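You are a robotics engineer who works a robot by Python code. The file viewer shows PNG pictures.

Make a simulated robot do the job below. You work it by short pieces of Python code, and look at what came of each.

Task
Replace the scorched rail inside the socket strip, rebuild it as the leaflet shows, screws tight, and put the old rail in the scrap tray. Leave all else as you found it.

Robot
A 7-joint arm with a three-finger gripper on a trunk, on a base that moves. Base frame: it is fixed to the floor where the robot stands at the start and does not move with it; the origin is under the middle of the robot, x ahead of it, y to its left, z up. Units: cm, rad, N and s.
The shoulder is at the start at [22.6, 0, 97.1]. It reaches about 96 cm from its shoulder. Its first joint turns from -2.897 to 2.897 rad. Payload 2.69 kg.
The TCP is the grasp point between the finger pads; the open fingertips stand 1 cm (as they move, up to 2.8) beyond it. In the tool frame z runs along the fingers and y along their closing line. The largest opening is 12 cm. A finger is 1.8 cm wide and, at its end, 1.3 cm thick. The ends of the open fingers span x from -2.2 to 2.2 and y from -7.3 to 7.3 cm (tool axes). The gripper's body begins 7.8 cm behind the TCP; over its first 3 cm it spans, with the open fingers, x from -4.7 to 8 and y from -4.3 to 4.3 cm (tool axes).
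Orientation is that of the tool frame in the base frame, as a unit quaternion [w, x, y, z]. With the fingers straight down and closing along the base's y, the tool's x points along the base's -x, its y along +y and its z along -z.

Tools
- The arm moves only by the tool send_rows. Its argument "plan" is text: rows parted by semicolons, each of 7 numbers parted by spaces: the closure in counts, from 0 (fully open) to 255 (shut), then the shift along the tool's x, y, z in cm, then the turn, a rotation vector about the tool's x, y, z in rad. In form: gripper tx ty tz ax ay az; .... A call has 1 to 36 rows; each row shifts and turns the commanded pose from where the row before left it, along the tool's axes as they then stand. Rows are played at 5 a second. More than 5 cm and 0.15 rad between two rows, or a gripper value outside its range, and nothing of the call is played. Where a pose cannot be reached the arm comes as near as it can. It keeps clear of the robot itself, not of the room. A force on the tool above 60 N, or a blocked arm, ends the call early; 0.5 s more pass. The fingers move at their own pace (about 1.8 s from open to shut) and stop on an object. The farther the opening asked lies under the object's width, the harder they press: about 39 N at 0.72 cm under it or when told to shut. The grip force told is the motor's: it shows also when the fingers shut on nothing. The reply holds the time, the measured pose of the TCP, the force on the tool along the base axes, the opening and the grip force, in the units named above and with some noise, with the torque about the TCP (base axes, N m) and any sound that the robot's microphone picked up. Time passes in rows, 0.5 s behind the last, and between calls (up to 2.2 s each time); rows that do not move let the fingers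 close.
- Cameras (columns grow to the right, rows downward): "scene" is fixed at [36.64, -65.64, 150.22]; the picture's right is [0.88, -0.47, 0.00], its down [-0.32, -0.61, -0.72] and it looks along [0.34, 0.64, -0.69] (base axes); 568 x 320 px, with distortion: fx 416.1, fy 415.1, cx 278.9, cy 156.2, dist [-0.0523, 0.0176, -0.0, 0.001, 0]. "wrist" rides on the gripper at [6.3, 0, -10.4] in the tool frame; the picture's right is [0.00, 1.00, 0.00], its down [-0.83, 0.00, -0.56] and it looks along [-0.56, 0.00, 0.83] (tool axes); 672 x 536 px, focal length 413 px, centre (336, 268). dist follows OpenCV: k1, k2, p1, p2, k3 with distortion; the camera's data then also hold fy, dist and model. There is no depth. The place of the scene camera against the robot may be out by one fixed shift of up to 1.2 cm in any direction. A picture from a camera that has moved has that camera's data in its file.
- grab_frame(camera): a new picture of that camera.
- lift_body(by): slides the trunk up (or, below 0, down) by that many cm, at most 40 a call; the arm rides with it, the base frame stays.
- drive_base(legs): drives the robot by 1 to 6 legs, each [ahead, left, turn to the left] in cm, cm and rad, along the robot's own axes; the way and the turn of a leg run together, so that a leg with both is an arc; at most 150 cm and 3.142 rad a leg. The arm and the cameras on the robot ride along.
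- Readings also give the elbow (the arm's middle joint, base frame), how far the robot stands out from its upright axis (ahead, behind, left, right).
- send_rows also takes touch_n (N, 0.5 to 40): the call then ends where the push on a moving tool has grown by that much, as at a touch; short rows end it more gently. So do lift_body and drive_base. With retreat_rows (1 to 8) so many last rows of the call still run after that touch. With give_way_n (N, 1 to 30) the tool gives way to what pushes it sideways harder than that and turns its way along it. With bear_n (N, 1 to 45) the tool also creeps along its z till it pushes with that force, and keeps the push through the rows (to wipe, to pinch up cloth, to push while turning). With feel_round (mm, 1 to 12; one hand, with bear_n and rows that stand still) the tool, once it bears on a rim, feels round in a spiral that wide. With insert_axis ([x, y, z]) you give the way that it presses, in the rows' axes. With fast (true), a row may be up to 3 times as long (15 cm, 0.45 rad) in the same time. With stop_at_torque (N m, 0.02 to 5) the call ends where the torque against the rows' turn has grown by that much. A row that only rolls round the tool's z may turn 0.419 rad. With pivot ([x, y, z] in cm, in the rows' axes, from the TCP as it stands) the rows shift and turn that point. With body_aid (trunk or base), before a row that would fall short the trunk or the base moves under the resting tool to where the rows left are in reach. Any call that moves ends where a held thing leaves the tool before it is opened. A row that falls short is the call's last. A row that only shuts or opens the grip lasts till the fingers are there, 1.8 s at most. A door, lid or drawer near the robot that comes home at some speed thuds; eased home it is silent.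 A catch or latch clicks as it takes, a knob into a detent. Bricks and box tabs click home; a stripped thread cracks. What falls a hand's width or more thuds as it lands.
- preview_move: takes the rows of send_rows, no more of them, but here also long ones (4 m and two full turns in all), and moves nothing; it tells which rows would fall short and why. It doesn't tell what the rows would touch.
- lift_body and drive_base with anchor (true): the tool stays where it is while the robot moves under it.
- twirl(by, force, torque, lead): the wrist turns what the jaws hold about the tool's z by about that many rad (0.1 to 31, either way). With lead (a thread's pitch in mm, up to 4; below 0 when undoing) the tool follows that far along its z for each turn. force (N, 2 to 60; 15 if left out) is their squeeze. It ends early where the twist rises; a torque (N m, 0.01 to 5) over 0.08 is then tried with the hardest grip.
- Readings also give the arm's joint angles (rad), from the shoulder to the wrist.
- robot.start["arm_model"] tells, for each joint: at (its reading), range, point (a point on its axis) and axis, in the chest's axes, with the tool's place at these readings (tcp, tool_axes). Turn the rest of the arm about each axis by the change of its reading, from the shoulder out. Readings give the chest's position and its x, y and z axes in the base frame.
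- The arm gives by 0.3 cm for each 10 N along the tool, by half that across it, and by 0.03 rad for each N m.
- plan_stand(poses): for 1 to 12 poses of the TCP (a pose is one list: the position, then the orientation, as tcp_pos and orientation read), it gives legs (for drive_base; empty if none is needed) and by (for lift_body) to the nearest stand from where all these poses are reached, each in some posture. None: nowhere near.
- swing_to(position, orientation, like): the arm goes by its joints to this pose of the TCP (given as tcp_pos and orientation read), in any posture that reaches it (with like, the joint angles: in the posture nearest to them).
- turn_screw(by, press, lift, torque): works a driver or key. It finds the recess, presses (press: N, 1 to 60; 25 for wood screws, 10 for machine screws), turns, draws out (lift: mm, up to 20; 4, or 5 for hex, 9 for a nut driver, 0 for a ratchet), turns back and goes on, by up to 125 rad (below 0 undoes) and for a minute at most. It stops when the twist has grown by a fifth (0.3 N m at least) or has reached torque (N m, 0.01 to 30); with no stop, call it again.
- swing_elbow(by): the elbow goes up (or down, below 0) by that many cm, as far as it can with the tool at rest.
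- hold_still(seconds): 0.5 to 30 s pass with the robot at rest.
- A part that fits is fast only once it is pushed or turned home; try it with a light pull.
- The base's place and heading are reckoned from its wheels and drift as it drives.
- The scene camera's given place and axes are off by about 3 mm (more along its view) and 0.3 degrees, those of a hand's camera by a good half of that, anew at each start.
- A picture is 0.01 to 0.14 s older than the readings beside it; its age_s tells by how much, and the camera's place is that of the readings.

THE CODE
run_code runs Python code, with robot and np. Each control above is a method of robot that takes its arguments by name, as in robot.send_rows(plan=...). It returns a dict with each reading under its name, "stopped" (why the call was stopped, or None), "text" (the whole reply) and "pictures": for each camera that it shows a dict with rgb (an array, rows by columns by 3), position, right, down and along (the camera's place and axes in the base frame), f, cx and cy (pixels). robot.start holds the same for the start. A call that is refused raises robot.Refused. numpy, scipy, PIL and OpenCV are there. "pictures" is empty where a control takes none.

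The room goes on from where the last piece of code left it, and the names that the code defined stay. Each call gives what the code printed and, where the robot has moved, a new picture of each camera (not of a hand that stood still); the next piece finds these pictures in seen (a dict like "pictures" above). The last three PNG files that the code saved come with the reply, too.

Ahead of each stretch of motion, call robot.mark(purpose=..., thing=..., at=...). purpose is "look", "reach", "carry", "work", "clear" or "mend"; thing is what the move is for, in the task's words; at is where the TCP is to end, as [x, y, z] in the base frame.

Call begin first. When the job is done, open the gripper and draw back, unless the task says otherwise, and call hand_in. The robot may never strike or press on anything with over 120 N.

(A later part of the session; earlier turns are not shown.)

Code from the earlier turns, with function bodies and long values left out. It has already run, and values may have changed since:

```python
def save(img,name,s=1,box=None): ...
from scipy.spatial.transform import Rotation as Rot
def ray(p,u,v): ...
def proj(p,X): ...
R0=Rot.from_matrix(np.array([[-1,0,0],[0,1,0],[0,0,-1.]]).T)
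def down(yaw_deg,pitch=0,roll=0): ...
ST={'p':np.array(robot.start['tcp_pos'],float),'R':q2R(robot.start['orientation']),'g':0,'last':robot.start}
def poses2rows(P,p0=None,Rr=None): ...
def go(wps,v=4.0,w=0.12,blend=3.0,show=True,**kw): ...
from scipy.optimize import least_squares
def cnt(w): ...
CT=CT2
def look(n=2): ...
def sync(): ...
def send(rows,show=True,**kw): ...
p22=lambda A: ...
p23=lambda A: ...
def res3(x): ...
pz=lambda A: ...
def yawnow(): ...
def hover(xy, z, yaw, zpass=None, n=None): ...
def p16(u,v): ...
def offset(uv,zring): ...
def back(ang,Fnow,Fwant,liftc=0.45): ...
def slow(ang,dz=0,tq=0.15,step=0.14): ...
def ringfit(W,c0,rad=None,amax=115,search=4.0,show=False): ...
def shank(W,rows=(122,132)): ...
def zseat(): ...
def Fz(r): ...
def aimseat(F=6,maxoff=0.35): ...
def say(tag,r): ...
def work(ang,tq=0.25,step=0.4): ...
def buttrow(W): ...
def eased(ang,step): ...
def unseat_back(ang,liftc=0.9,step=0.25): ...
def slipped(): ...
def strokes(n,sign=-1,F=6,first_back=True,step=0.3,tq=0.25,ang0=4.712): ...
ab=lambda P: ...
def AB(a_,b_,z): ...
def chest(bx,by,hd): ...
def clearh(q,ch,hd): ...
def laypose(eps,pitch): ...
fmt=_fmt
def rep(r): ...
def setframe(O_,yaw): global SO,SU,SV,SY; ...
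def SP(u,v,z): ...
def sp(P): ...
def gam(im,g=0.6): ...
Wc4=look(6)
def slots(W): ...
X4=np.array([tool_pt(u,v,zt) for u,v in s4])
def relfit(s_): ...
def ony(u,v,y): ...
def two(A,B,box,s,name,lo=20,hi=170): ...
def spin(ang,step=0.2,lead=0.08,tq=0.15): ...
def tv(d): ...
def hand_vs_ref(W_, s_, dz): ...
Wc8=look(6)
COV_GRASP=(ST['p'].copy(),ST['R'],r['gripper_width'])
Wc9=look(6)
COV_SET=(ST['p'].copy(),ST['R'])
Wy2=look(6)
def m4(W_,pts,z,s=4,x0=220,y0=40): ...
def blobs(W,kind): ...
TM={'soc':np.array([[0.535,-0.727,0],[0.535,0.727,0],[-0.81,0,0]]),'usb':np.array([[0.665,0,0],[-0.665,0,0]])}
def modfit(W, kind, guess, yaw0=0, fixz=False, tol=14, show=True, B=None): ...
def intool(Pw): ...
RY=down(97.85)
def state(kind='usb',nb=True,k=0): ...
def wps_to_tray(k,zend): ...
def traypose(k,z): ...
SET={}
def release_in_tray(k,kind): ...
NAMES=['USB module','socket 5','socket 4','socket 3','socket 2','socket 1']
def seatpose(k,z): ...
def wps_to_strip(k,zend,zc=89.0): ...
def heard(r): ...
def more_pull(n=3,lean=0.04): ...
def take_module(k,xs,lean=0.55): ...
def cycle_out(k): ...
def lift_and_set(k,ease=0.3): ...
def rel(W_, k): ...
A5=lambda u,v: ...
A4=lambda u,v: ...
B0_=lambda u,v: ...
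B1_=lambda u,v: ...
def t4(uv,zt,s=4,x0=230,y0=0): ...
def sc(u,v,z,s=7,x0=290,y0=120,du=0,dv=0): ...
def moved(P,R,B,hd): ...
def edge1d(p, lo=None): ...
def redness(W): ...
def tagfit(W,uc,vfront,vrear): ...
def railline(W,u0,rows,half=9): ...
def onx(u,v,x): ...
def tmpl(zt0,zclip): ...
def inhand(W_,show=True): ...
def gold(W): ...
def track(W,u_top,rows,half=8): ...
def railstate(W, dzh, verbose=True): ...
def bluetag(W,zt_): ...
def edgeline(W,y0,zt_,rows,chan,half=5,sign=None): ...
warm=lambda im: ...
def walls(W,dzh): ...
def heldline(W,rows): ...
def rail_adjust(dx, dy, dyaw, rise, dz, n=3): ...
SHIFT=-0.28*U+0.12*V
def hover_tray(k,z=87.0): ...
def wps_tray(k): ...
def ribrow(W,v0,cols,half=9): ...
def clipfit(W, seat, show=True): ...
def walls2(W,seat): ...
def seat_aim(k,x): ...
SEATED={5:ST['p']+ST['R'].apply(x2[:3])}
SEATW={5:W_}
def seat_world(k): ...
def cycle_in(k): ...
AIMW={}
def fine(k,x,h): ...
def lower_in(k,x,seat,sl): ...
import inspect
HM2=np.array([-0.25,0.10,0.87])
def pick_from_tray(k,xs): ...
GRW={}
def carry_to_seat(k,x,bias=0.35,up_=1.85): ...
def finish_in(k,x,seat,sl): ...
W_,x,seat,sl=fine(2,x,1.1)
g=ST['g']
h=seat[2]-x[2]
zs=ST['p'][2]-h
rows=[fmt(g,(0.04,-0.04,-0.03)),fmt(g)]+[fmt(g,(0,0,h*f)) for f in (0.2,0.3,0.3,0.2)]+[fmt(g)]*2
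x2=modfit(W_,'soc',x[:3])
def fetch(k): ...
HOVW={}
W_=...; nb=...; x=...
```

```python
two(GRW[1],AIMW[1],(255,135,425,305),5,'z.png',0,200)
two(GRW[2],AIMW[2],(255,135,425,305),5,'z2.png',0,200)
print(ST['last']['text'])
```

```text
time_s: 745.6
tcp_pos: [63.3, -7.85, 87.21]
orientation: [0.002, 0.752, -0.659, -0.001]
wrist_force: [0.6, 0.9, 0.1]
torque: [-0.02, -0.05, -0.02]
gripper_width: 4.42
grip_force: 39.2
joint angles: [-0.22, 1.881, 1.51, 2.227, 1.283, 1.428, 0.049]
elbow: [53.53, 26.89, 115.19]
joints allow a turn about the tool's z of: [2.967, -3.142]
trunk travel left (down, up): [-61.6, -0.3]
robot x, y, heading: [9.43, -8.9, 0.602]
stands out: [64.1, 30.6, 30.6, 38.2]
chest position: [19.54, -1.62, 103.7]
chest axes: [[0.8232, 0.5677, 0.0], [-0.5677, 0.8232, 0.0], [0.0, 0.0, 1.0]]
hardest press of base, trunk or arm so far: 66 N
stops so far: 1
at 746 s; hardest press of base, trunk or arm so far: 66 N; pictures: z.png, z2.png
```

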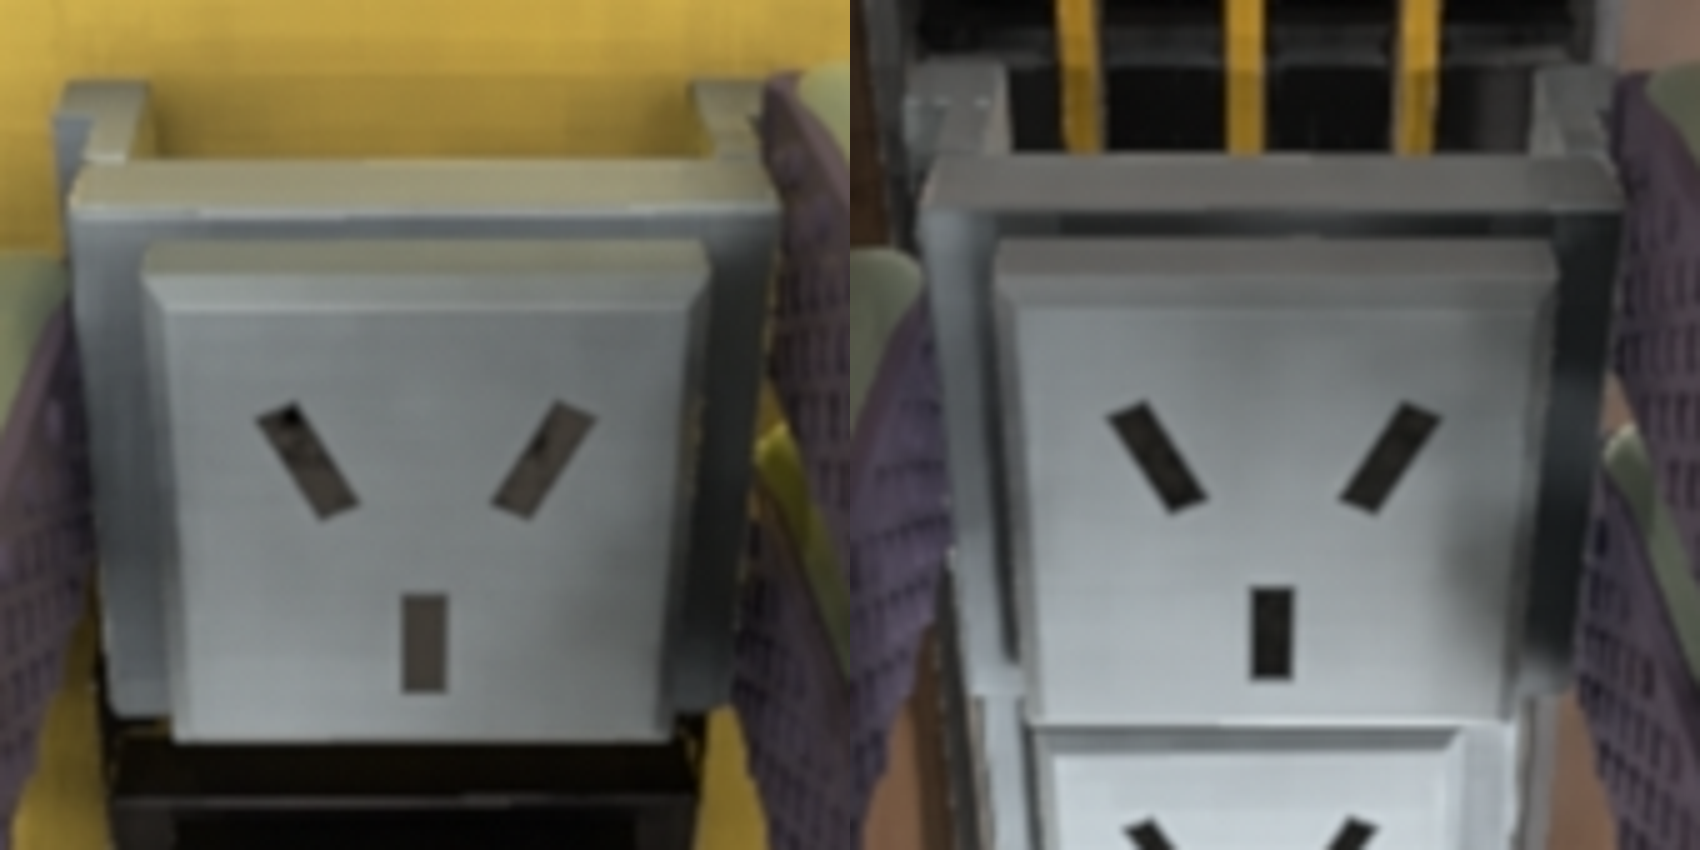

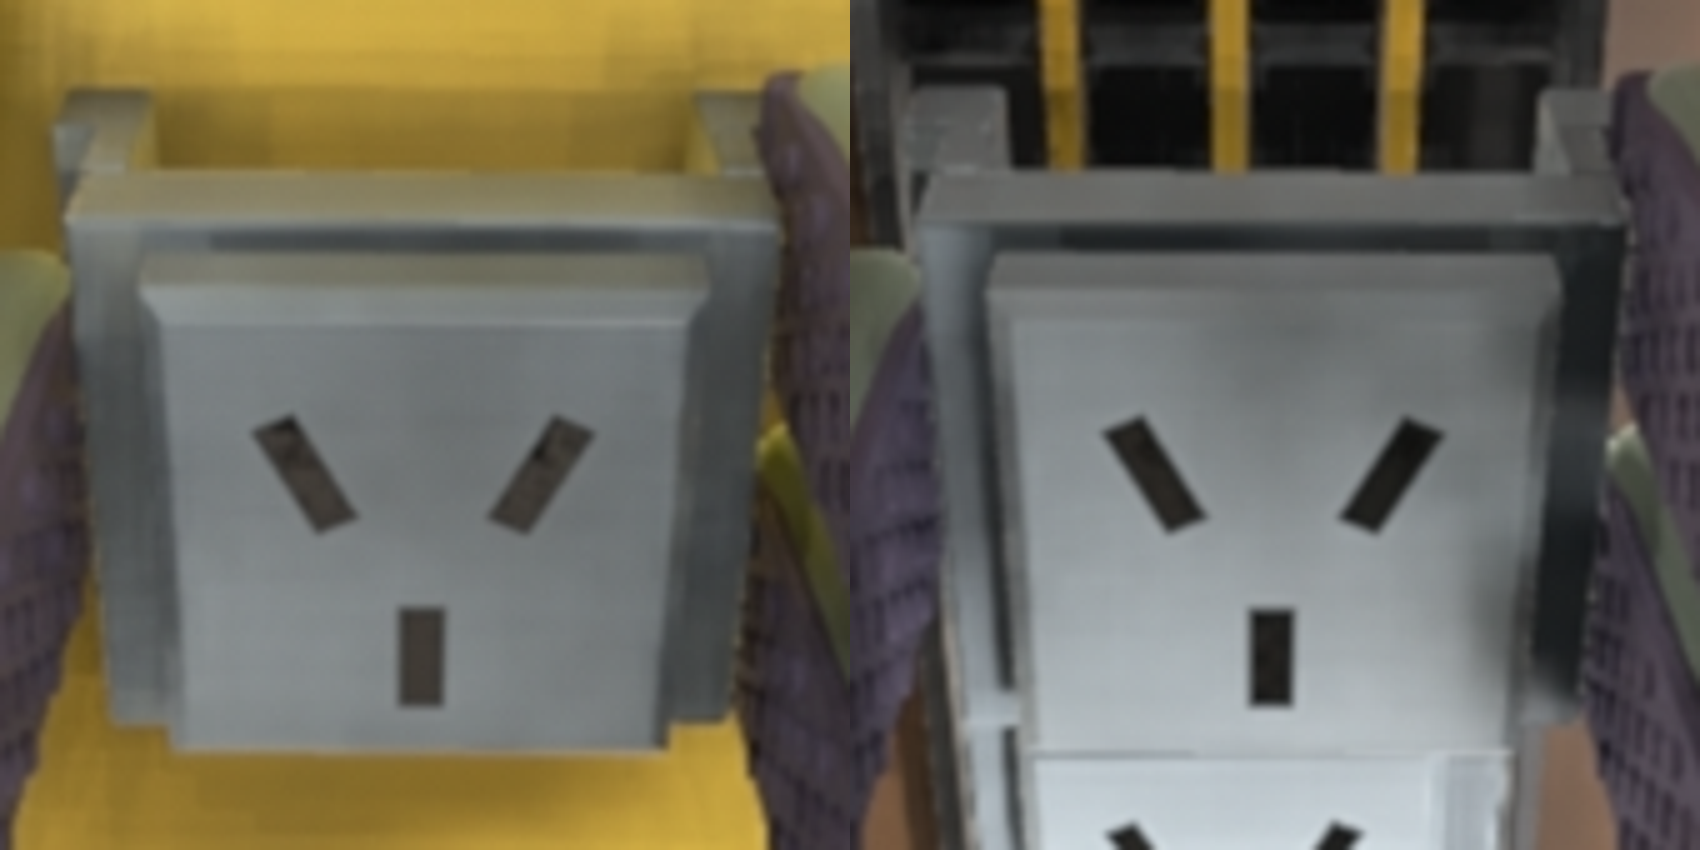

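```python
def erow(W,c0,c1,r0,pol=0,hw=2.5,ch=None):
    im=W['rgb'].mean(2) if ch is None else W['rgb'][:,:,ch]
    pr=im[:,c0:c1].mean(1); d=np.diff(pr); rr=np.arange(len(d))+0.5
    if pol: d=np.clip(d*pol,0,None)
    else: d=np.abs(d)
    m=np.abs(rr-r0)<=hw; i=np.argmax(d*m); w=d[i-1:i+2]; return (w*rr[i-1:i+2]).sum()/w.sum()
def rr_(v): return 135+v/5-0.5
def cc_(v): return int(255+v/5)
E={}
for nm,W,vals in (('A',GRW[1],(83,160,210,312,742)),('B',AIMW[1],(62,156,208,308,722))):
    E[nm]=[erow(W,cc_(90),cc_(135),rr_(vals[0]),hw=1.5),erow(W,cc_(200),cc_(330),rr_(vals[1]),hw=1.5),erow(W,cc_(250),cc_(600),rr_(vals[2]),hw=1.5),erow(W,cc_(250),cc_(600),rr_(vals[3]),hw=1.5),erow(W,cc_(250),cc_(600),rr_(vals[4]),hw=1.5)]
    print(nm,np.round(E[nm],2),[round(rr_(v),2) for v in vals])
xA=modfit(GRW[1],'soc',HM2)
def rayT(u,v): return ray(CT,u,v)
def atz(u,v,z): o,d=rayT(u,v); return o+d*(z-o[2])/d[2]
def atx(u,v,x): o,d=rayT(u,v); return o+d*(x-o[0])/d[0]
pl=atz(277,E['A'][0],xA[2]+3.45); print('leg',pl-xA[:3])
M=[pl]+[atx(339,E['A'][i],pl[0]) for i in (1,2)]+[atz(339,E['A'][i],xA[2]) for i in (3,4)]
M=np.array(M)-xA[:3]; print(np.round(M,2))
BB=blobs(AIMW[1],'soc'); pr=proj(CT,TM['soc']+xA[:3]); obs=BB[np.linalg.norm(BB[None]-pr[:,None],axis=2).argmin(1)]
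def res(p):
    Rm=Rot.from_euler('zy',[p[3],p[4]])
    return np.r_[2*(proj(CT,Rm.apply(TM['soc'])+p[:3])-obs).ravel(),(proj(CT,Rm.apply(M)+p[:3])[:,1]-E['B'])*[1,1,0.7,0.4,1]]
s=least_squares(res,np.r_[xA,0.0]); print(np.round(s.x[:3],3),np.degrees(s.x[3:]),np.round(s.fun,2))
```

```text
A [150.3  166.47 177.94 196.66 283.11] [151.1, 166.5, 176.5, 196.9, 282.9]
B [145.5  165.08 176.64 196.2  279.84] [146.9, 165.7, 176.1, 196.1, 278.9]
soc [-0.18  0.09  0.94] turn -0.05 rms 0.04
leg [ 1.81 -2.24  3.45]
[[ 1.81 -2.24  3.45]
 [ 1.81 -0.01  1.79]
 [ 1.81 -0.02  0.79]
 [ 1.54 -0.02  0.  ]
 [-1.62 -0.01  0.  ]]
[-0.22  0.08  1.07] [0.34 2.93] [-0.12 -0.21  0.11  0.27  0.01 -0.33  0.3  -0.62  0.52  0.34  0.36]
at 746 s; hardest press of base, trunk or arm so far: 66 N; pictures: none, as the robot has not moved
```

```python
CT_true=CT
xh=s.x[:3].copy(); Rmod=Rot.from_euler('zy',s.x[3:])
sg_=np.r_[nb[0]+4.21,nb[1],nb[2]]; c_,yg,sg=clipfit(AIMW[1],sg_); yw,sw,wd=walls2(AIMW[1],sg_)
sl=(sg+sw+nb[3])/3; seat=np.array([np.mean([np.mean(c_[:2])-3.695,nb[0]+4.205]),np.mean([yg-0.01,yw+0.02,nb[1]+4.21*sl]),nb[2]]); print(seat,np.degrees(sl),c_,yg,yw)
Ps=ST['p']+ST['R'].apply(seat); e=(ST['R']*Rot.from_euler('z',sl)*R0.inv()).as_euler('ZYX',degrees=True); Rv=down(e[0]); Rh=Rv*Rmod.inv()
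Pe=Ps-Rh.apply(xh); g=ST['g']
r=send(poses2rows([(Pe+[0,0,1.5],Rh,g),(Pe+[0,0,1.3],Rh,g)])+[fmt(g)],touch_n=4)
def camin(C,Rm):
    o=dict(C)
    for k_ in ('position','right','down','along'): o[k_]=Rm.inv().apply(C[k_])
    return o
def finev(k,Rmod,xh,h):
    global CT
    CT=camin(CT_true,Rmod)
    try: out=fine(k,np.r_[Rmod.inv().apply(xh),0],h)
    finally: CT=CT_true
    return out
W_,xv,seat,sl=finev(1,Rmod,xh,1.3)
```

```text
[-0.57 -0.1   2.74] -0.3445221360736331 [3.12 3.14 3.21] -0.09818043856332084 -0.12066378381041655
t 746.4 ab [ 62.   -15.5   86.89] ypr [98.43 -3.2  -0.2 ] F [-0.5 -0.3 -0.8] T [0.0, 0.02, 0.01] w 4.42 gf 37.9 q [-0.19  1.9   2.22  1.45  0.02] 
  held [-0.29  0.08  1.07] -0.09 seat -0.13 0.11 2.34 slope 0.27
at 746 s; hardest press of base, trunk or arm so far: 66 N; pictures: scene, wrist
```

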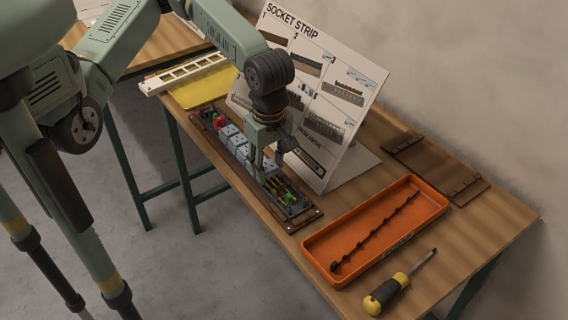

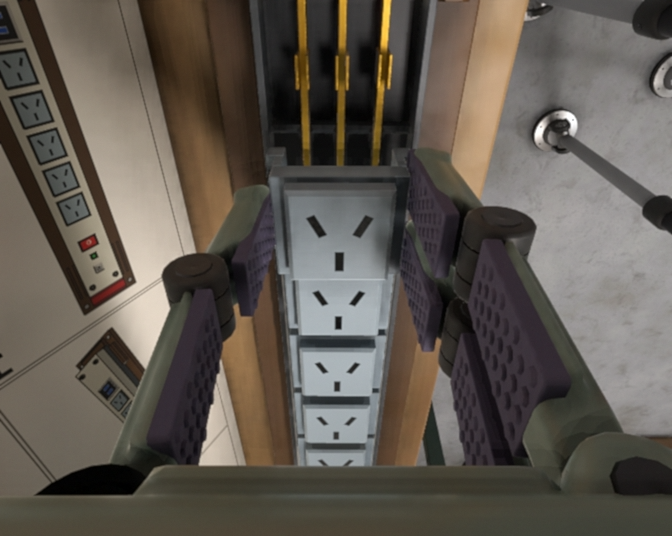

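```python
h=seat[2]-xv[2]; zs=ST['p'][2]-h; g=ST['g']
dz=ST['R'].inv().apply([0,0,-1.0])
rows=[fmt(g,Rmod.apply([seat[0]-xv[0],(seat[1]-xv[1])*0.6,0.0]),(0,0,0.004)),fmt(g)]+[fmt(g,dz*h*f) for f in (0.2,0.3,0.3,0.15,0.1)]+[fmt(g)]*2
r=send(rows,touch_n=5); print('above seat %.2f'%(ST['p'][2]-zs))
W_,xv,seat,sl=finev(1,Rmod,xh,ST['p'][2]-zs)
```

```text
t 748.0 ab [ 62.08 -15.76  86.6 ] ypr [98.38 -3.17 -0.14] F [ 0.5  0.  -0.1] T [0.06, -0.01, -0.01] w 4.42 gf 38.4 q [-0.18  1.9   2.21  1.45  0.02] stopped in row 5: the force on the tool changed by as much as was asked; the commanded pose now lies on the row's line, as far along as the tool got
above seat 0.97
  held [-0.29  0.08  1.08] -0.09 seat -0.38 0.10 2.20 slope 0.22
at 748 s; hardest press of base, trunk or arm so far: 66 N; pictures: scene, wrist
```

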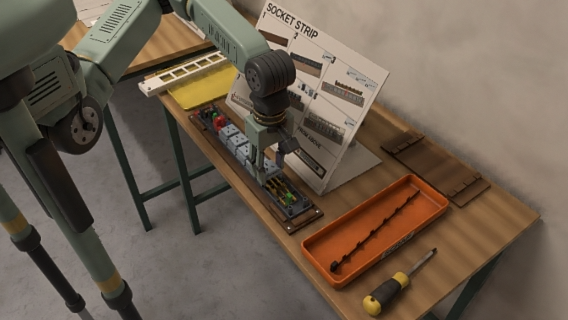

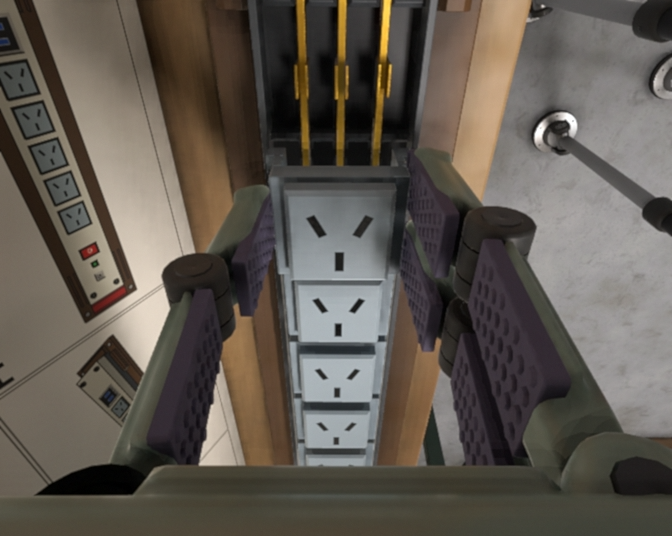

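```python
h=seat[2]-xv[2]; zs=ST['p'][2]-h
rows=[fmt(g,Rmod.apply([-0.075,0.02,-0.03]),(0,0,0.004)),fmt(g)]+[fmt(g,dz*h*f) for f in (0.2,0.3,0.3,0.15,0.1)]+[fmt(g)]*2
r=send(rows,touch_n=6); print('above seat %.2f'%(ST['p'][2]-zs))
W_,xv,seat,sl=finev(1,Rmod,xh,ST['p'][2]-zs)
```

```text
t 750.1 ab [ 62.1  -15.73  85.64] ypr [97.97 -2.7   0.01] F [0.16 0.85 0.61] T [-0.46, 0.05, -0.02] w 4.42 gf 38.6 q [-0.18  1.89  2.22  1.43  0.02] 
   | heard: snap
above seat 0.15
  held [-0.29  0.08  1.08] -0.11 seat -0.29 0.07 1.05 slope -0.38
at 750 s; hardest press of base, trunk or arm so far: 66 N; pictures: scene, wrist
```

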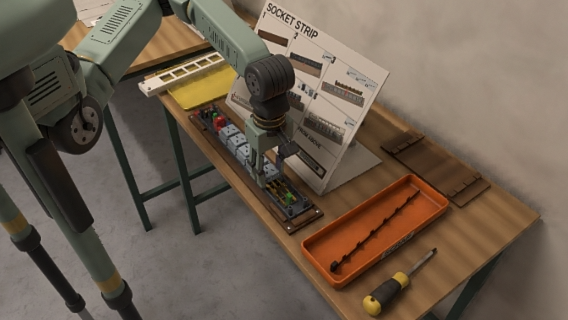

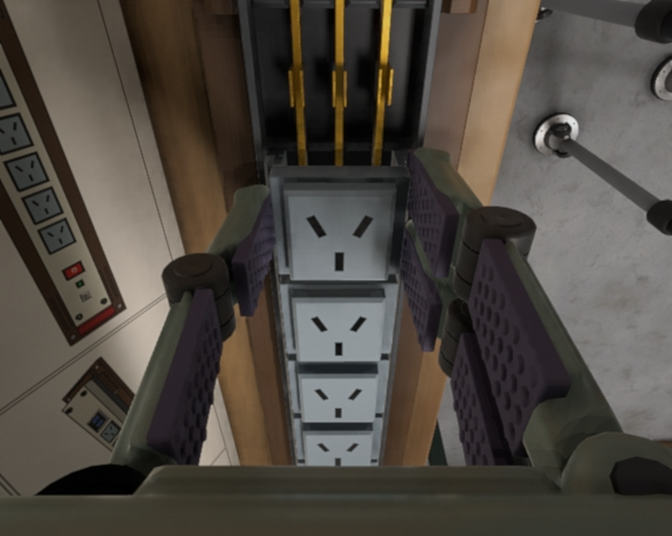

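```python
SEATED[1]=ST['p']+ST['R'].apply(Rmod.apply(xv[:3])); SEATW[1]=W_; print(ab(SEATED[1]))
k=0
robot.mark(purpose='clear',thing=NAMES[1],at=list(map(float,ST['p']+[0,0,3.5])))
r=send([fmt(cnt(5.3))]); ST['g']=cnt(5.3)
robot.mark(purpose='reach',thing=NAMES[k],at=list(map(float,hover_tray(k,84.5)[0])))
w=wps_tray(0); w[0]=(w[0][0],RY,None); w[-2][0][2]=88.4; w[-1][0][2]=87.5
r=go(w,v=4.5,w=0.14,blend=2.0,show=False); sync(); rep(r)
gs=intool(SET[k]['P']+SHIFT); gs[2]=ST['p'][2]-83.62
W_=look(5); HOVW[k]=W_; xs=modfit(W_,'usb',gs); print(gs)
save(np.clip(W_['rgb'],0,255),'z.png',3,(190,60,500,400))
```

```text
[ 62.02 -15.45  84.55]
t 751.3 ab [ 62.01 -15.67  85.71] ypr [97.92 -3.11 -0.24] F [0.11 0.03 0.15] T [-0.01, 0.0, 0.02] w 5.32 gf 0.0 q [-0.18  1.89  2.22  1.44  0.02] 
t 754.9 ab [84.23 27.14 87.37] ypr [12.87  0.36 -0.26] F [ 0.  -0.6  0.6] T [0.01, 0.01, -0.02] w 5.32 gf 0.0 q [-0.59  1.66  1.25  1.68  2.86] 
usb [-0.33  0.06  3.75] turn 0.11 rms 0.06
[-0.17  0.02  3.75]
at 755 s; hardest press of base, trunk or arm so far: 66 N; pictures: scene, wrist, z.png
```

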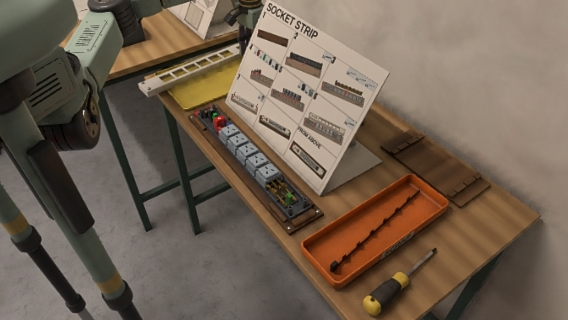

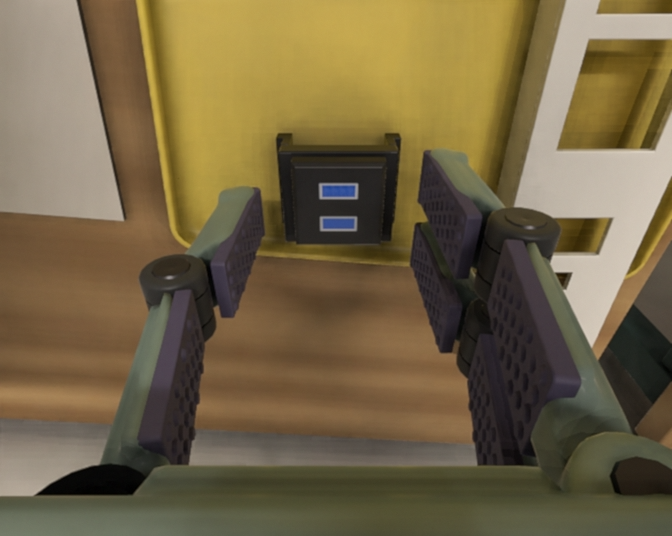

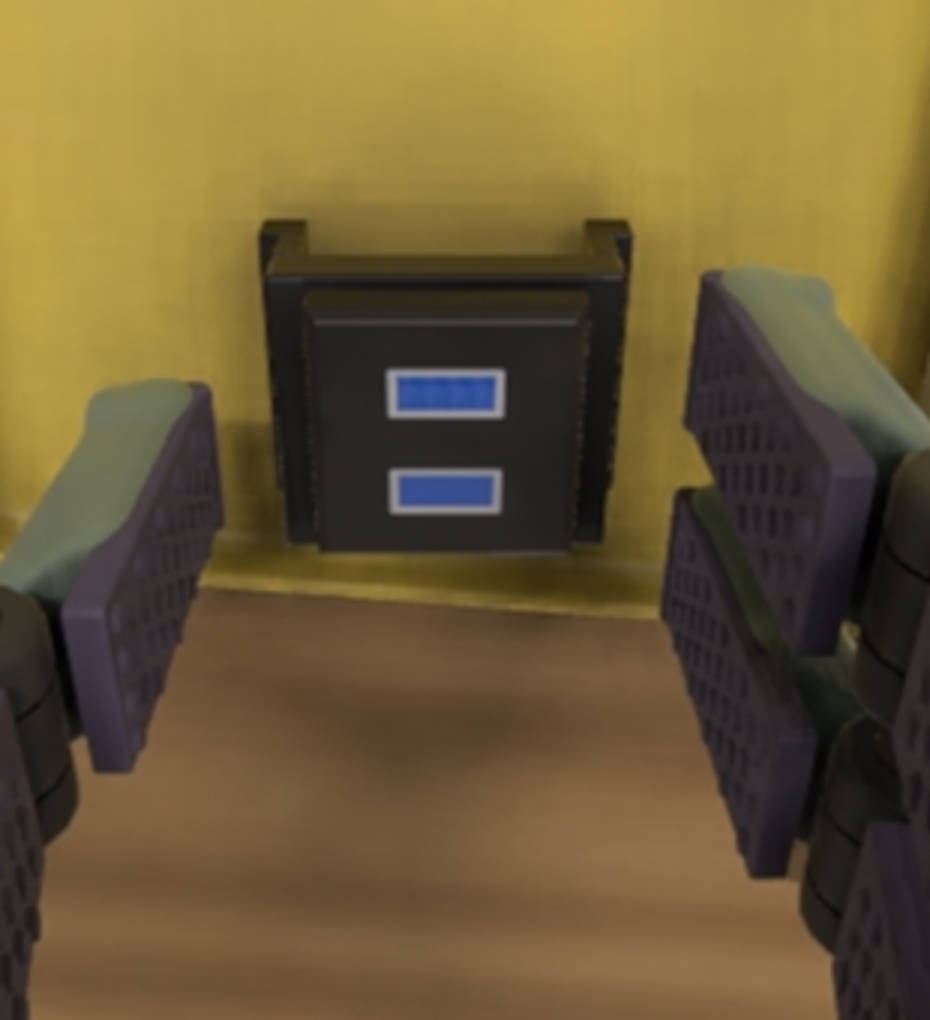

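```python
HM2=np.array([-0.2,0.10,0.78])
x=pick_from_tray(0,xs)
if x is not None:
    r=carry_to_seat(0,x)
    W_=look(6); AIMW[0]=W_
    two(GRW[0],AIMW[0],(255,135,425,305),5,'z2.png',0,160)
    save(gam(W_['rgb']),'z.png',3,(190,0,500,400))
    x=modfit(W_,'usb',x[:3]); nb=modfit(W_,'soc',x[:3]+[-4.55,0,1.85]); nb2=modfit(W_,'soc',nb[:3]+[-4.21,0,0])
```

```text
t 757.6 ab [84.41 26.95 84.4 ] ypr [12.96 -0.24  0.29] F [-0.17  0.1   0.11] T [0.02, -0.03, 0.03] w 4.38 gf 31.5 q [-0.6   1.62  1.27  1.63  2.85] 
usb [-0.11  0.08  0.78] turn 0.01 rms 0.01
t 762.8 ab [ 61.98 -20.15  87.17] ypr [97.75  0.2  -0.02] F [ 0.4 -0.5 -0.4] T [-0.03, 0.01, -0.04] w 4.38 gf 32.0 q [-0.09  1.89  2.16  1.42 -0.02] 
usb [-0.12  0.09  0.78] turn -0.06 rms 0.05
soc [-4.73 -0.07  2.62] turn 0.18 rms 0.05
soc [-8.95 -0.06  2.61] turn -0.13 rms 0.03
at 763 s; hardest press of base, trunk or arm so far: 66 N; pictures: scene, wrist, z2.png, z.png
```

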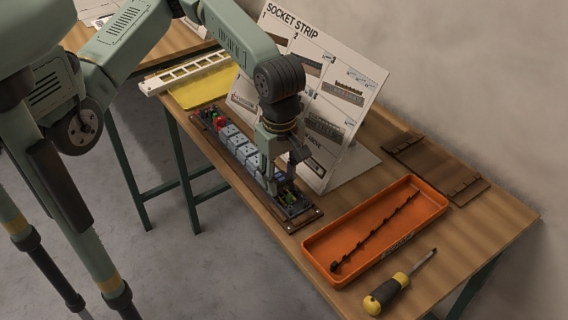

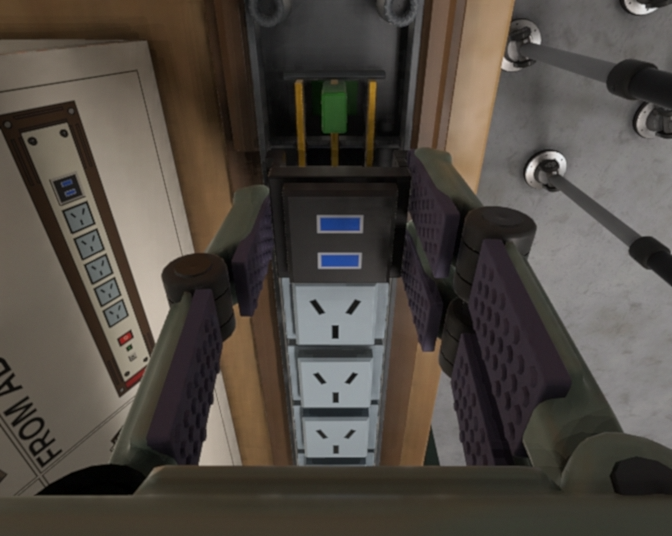

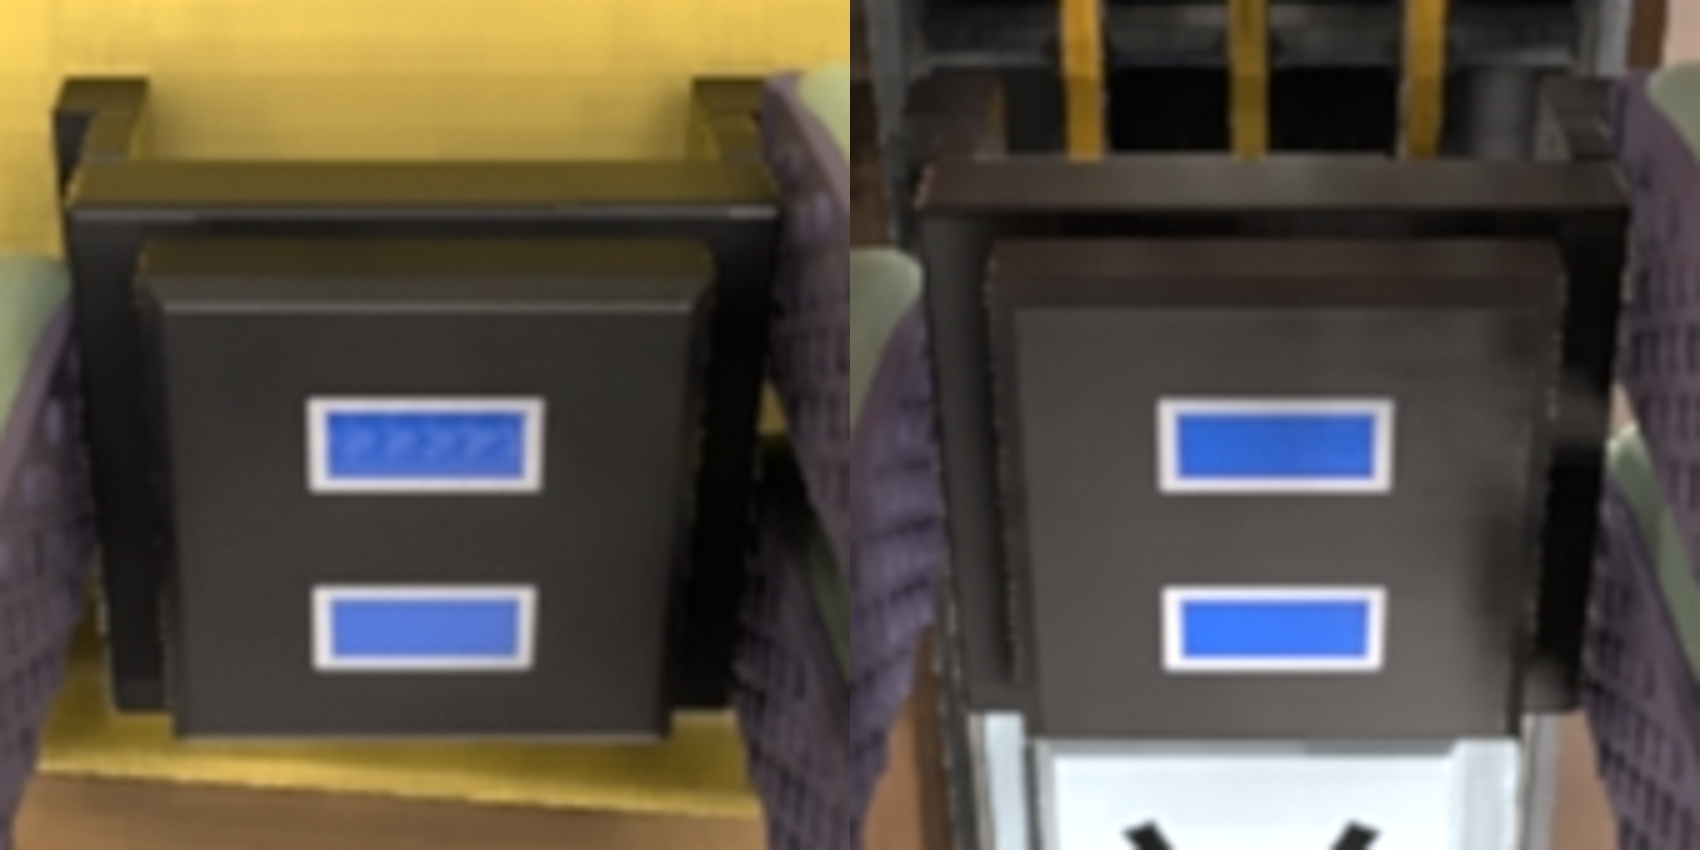

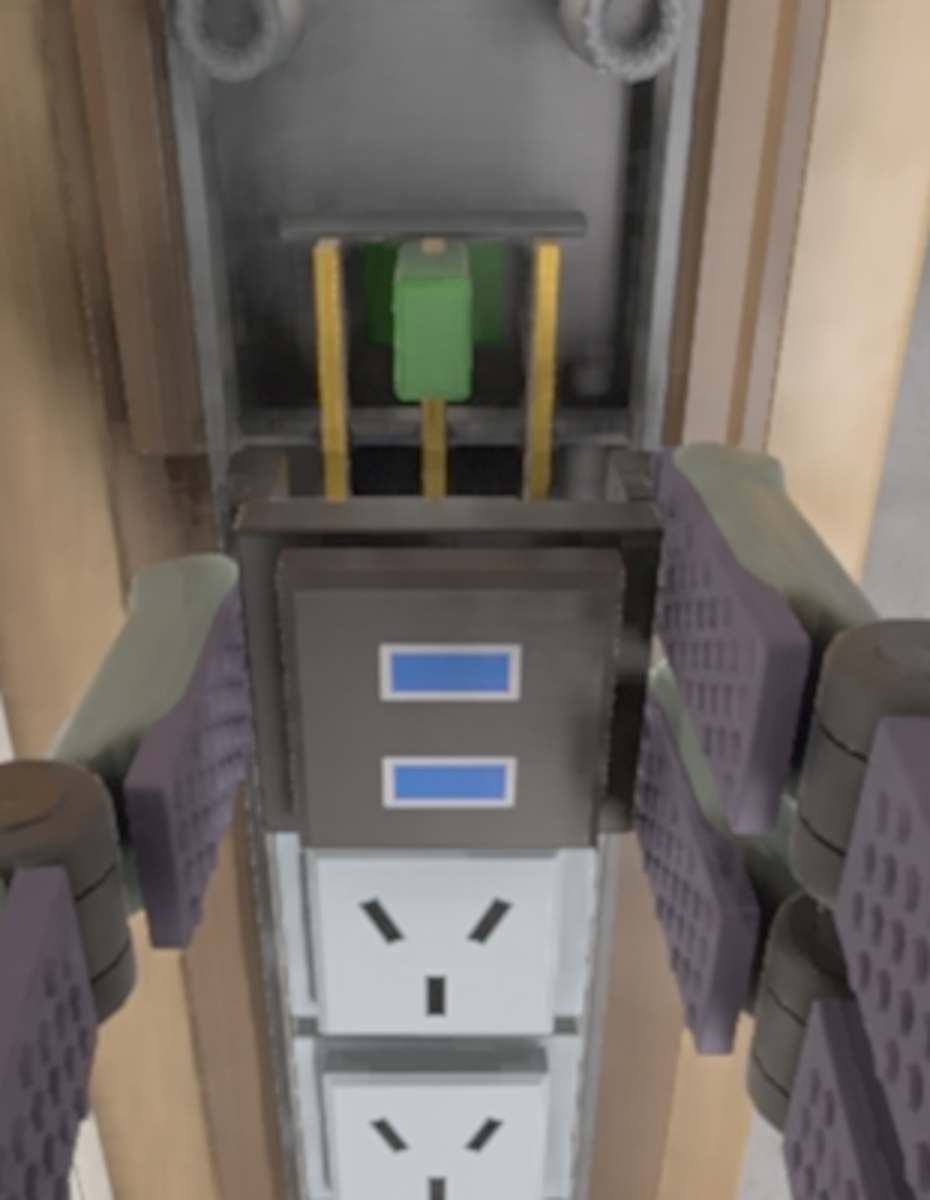

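```python
W_,x,seat,sl=fine(0,x,1.85)
g=ST['g']; R=ST['R']*Rot.from_euler('z',sl-x[3]); e=(R*R0.inv()).as_euler('ZYX',degrees=True); R=down(e[0])
Ps=ST['p']+ST['R'].apply(seat); Pe=Ps-R.apply(x[:3])
r=send(poses2rows([(Pe+[0,0,1.6],R,g),(Pe+[0,0,1.28],R,g)])+[fmt(g)]*2,touch_n=4)
W_,x,seat,sl=fine(0,x,1.28)
```

```text
walls -0.08 -0.13
  held [-0.12  0.09  0.78] -0.06 seat -0.53 -0.08 2.62 slope -0.14
t 763.8 ab [ 62.19 -19.7   86.68] ypr [97.78  0.14 -0.07] F [-0.11  0.21  0.  ] T [-0.02, -0.03, 0.0] w 4.38 gf 30.9 q [-0.1   1.89  2.17  1.41 -0.01] 
  walls 0.18 -0.21
  held [-0.12  0.09  0.78] -0.06 seat -0.10 0.18 2.07 slope -0.18
at 764 s; hardest press of base, trunk or arm so far: 66 N; pictures: scene, wrist
```

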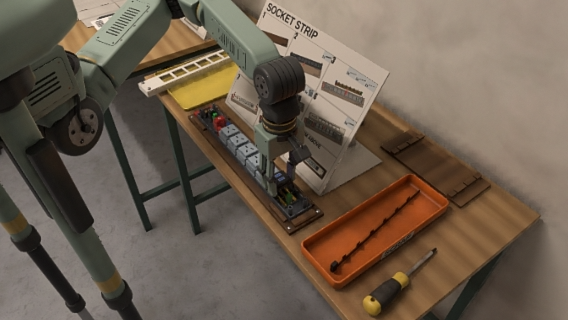

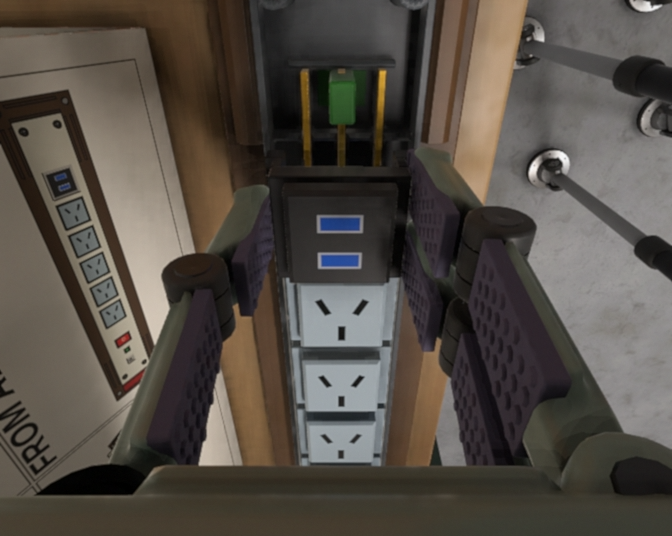

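```python
h=seat[2]-x[2]; zs=ST['p'][2]-h
rows=[fmt(g,(0.015,0.07,0.05)),fmt(g)]+[fmt(g,(0,0,(h+0.03)*f)) for f in (0.2,0.3,0.25,0.15,0.1)]+[fmt(g)]*2
r=send(rows,touch_n=6); print('above seat %.2f'%(ST['p'][2]-zs))
W_,x,seat,sl=fine(0,x,ST['p'][2]-zs)
```

```text
t 765.8 ab [ 62.06 -19.64  85.26] ypr [97.85 -0.07  0.11] F [ 0.04 -0.74  0.57] T [0.1, 0.18, 0.0] w 4.38 gf 31.1 q [-0.09  1.87  2.17  1.4  -0.02] 
   | heard: snap
above seat -0.14
  walls 0.07 -0.15
  held [-0.12  0.09  0.78] -0.04 seat -0.13 0.08 0.81 slope -0.15
at 766 s; hardest press of base, trunk or arm so far: 66 N; pictures: scene, wrist
```

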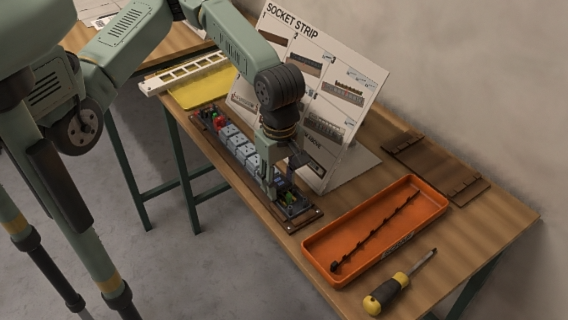

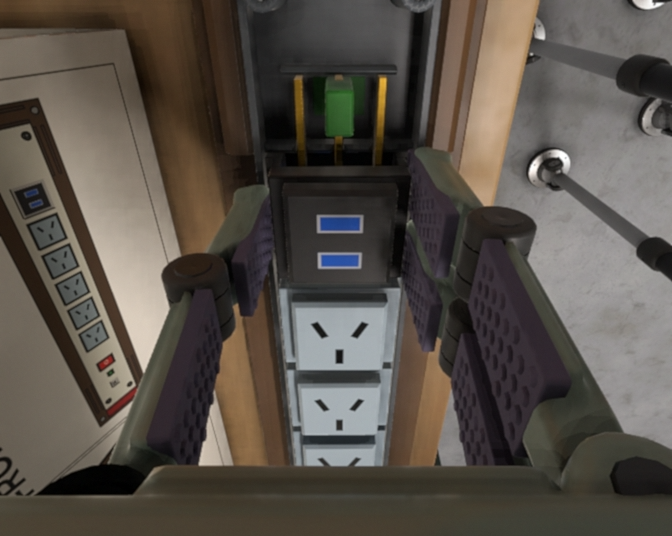

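```python
SEATED[0]=ST['p']+ST['R'].apply(x[:3]); SEATW[0]=W_
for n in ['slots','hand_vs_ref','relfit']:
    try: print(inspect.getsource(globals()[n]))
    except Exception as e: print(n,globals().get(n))
print(X4, COV_SET, COV_GRASP, SHIFT)
two(Wy2,Wc8,(0,0,672,536),1.3,'z.png',0,230)
two(Wc4,Wc9,(0,0,672,536),1.3,'z2.png',0,230)
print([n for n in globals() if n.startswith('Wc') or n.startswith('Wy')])
```

```text
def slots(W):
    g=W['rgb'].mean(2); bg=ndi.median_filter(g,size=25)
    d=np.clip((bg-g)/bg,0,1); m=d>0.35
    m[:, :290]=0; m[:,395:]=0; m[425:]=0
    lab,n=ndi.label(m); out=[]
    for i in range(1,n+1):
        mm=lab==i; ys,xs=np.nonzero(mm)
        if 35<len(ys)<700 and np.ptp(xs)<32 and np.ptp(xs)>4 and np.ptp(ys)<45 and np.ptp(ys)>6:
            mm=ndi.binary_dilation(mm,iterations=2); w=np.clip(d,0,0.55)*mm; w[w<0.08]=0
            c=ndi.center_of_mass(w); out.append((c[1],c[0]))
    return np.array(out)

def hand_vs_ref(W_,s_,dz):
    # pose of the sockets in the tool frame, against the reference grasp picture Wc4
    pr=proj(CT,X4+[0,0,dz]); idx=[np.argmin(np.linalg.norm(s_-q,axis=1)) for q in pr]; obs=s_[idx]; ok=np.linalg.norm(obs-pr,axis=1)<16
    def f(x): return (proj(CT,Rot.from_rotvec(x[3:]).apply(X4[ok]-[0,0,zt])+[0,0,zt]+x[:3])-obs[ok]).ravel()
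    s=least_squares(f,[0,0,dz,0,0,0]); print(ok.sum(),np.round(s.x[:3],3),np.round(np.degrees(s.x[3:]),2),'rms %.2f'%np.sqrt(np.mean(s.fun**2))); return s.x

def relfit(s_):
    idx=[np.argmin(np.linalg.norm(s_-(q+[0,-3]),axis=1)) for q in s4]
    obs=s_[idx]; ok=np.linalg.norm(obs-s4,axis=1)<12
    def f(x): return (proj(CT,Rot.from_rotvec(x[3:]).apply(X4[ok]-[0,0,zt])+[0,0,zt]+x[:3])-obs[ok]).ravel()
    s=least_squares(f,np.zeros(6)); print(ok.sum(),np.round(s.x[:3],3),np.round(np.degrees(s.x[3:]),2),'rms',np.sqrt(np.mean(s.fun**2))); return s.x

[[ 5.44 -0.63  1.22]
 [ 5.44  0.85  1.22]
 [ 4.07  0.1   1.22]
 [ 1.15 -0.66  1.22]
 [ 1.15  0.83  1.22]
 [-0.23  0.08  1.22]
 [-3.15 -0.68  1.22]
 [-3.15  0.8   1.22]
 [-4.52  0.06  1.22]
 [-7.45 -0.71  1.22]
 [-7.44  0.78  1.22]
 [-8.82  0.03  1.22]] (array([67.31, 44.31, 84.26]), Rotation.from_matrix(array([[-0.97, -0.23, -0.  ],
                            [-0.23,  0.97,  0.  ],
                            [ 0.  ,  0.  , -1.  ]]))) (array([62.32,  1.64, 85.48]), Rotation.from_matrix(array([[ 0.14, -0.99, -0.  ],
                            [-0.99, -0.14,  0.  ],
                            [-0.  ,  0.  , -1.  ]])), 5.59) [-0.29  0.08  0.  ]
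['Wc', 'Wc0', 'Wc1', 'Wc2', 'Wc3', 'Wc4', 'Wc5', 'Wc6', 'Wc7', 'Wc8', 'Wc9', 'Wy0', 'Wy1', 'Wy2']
at 766 s; hardest press of base, trunk or arm so far: 66 N; pictures: z.png, z2.png
```

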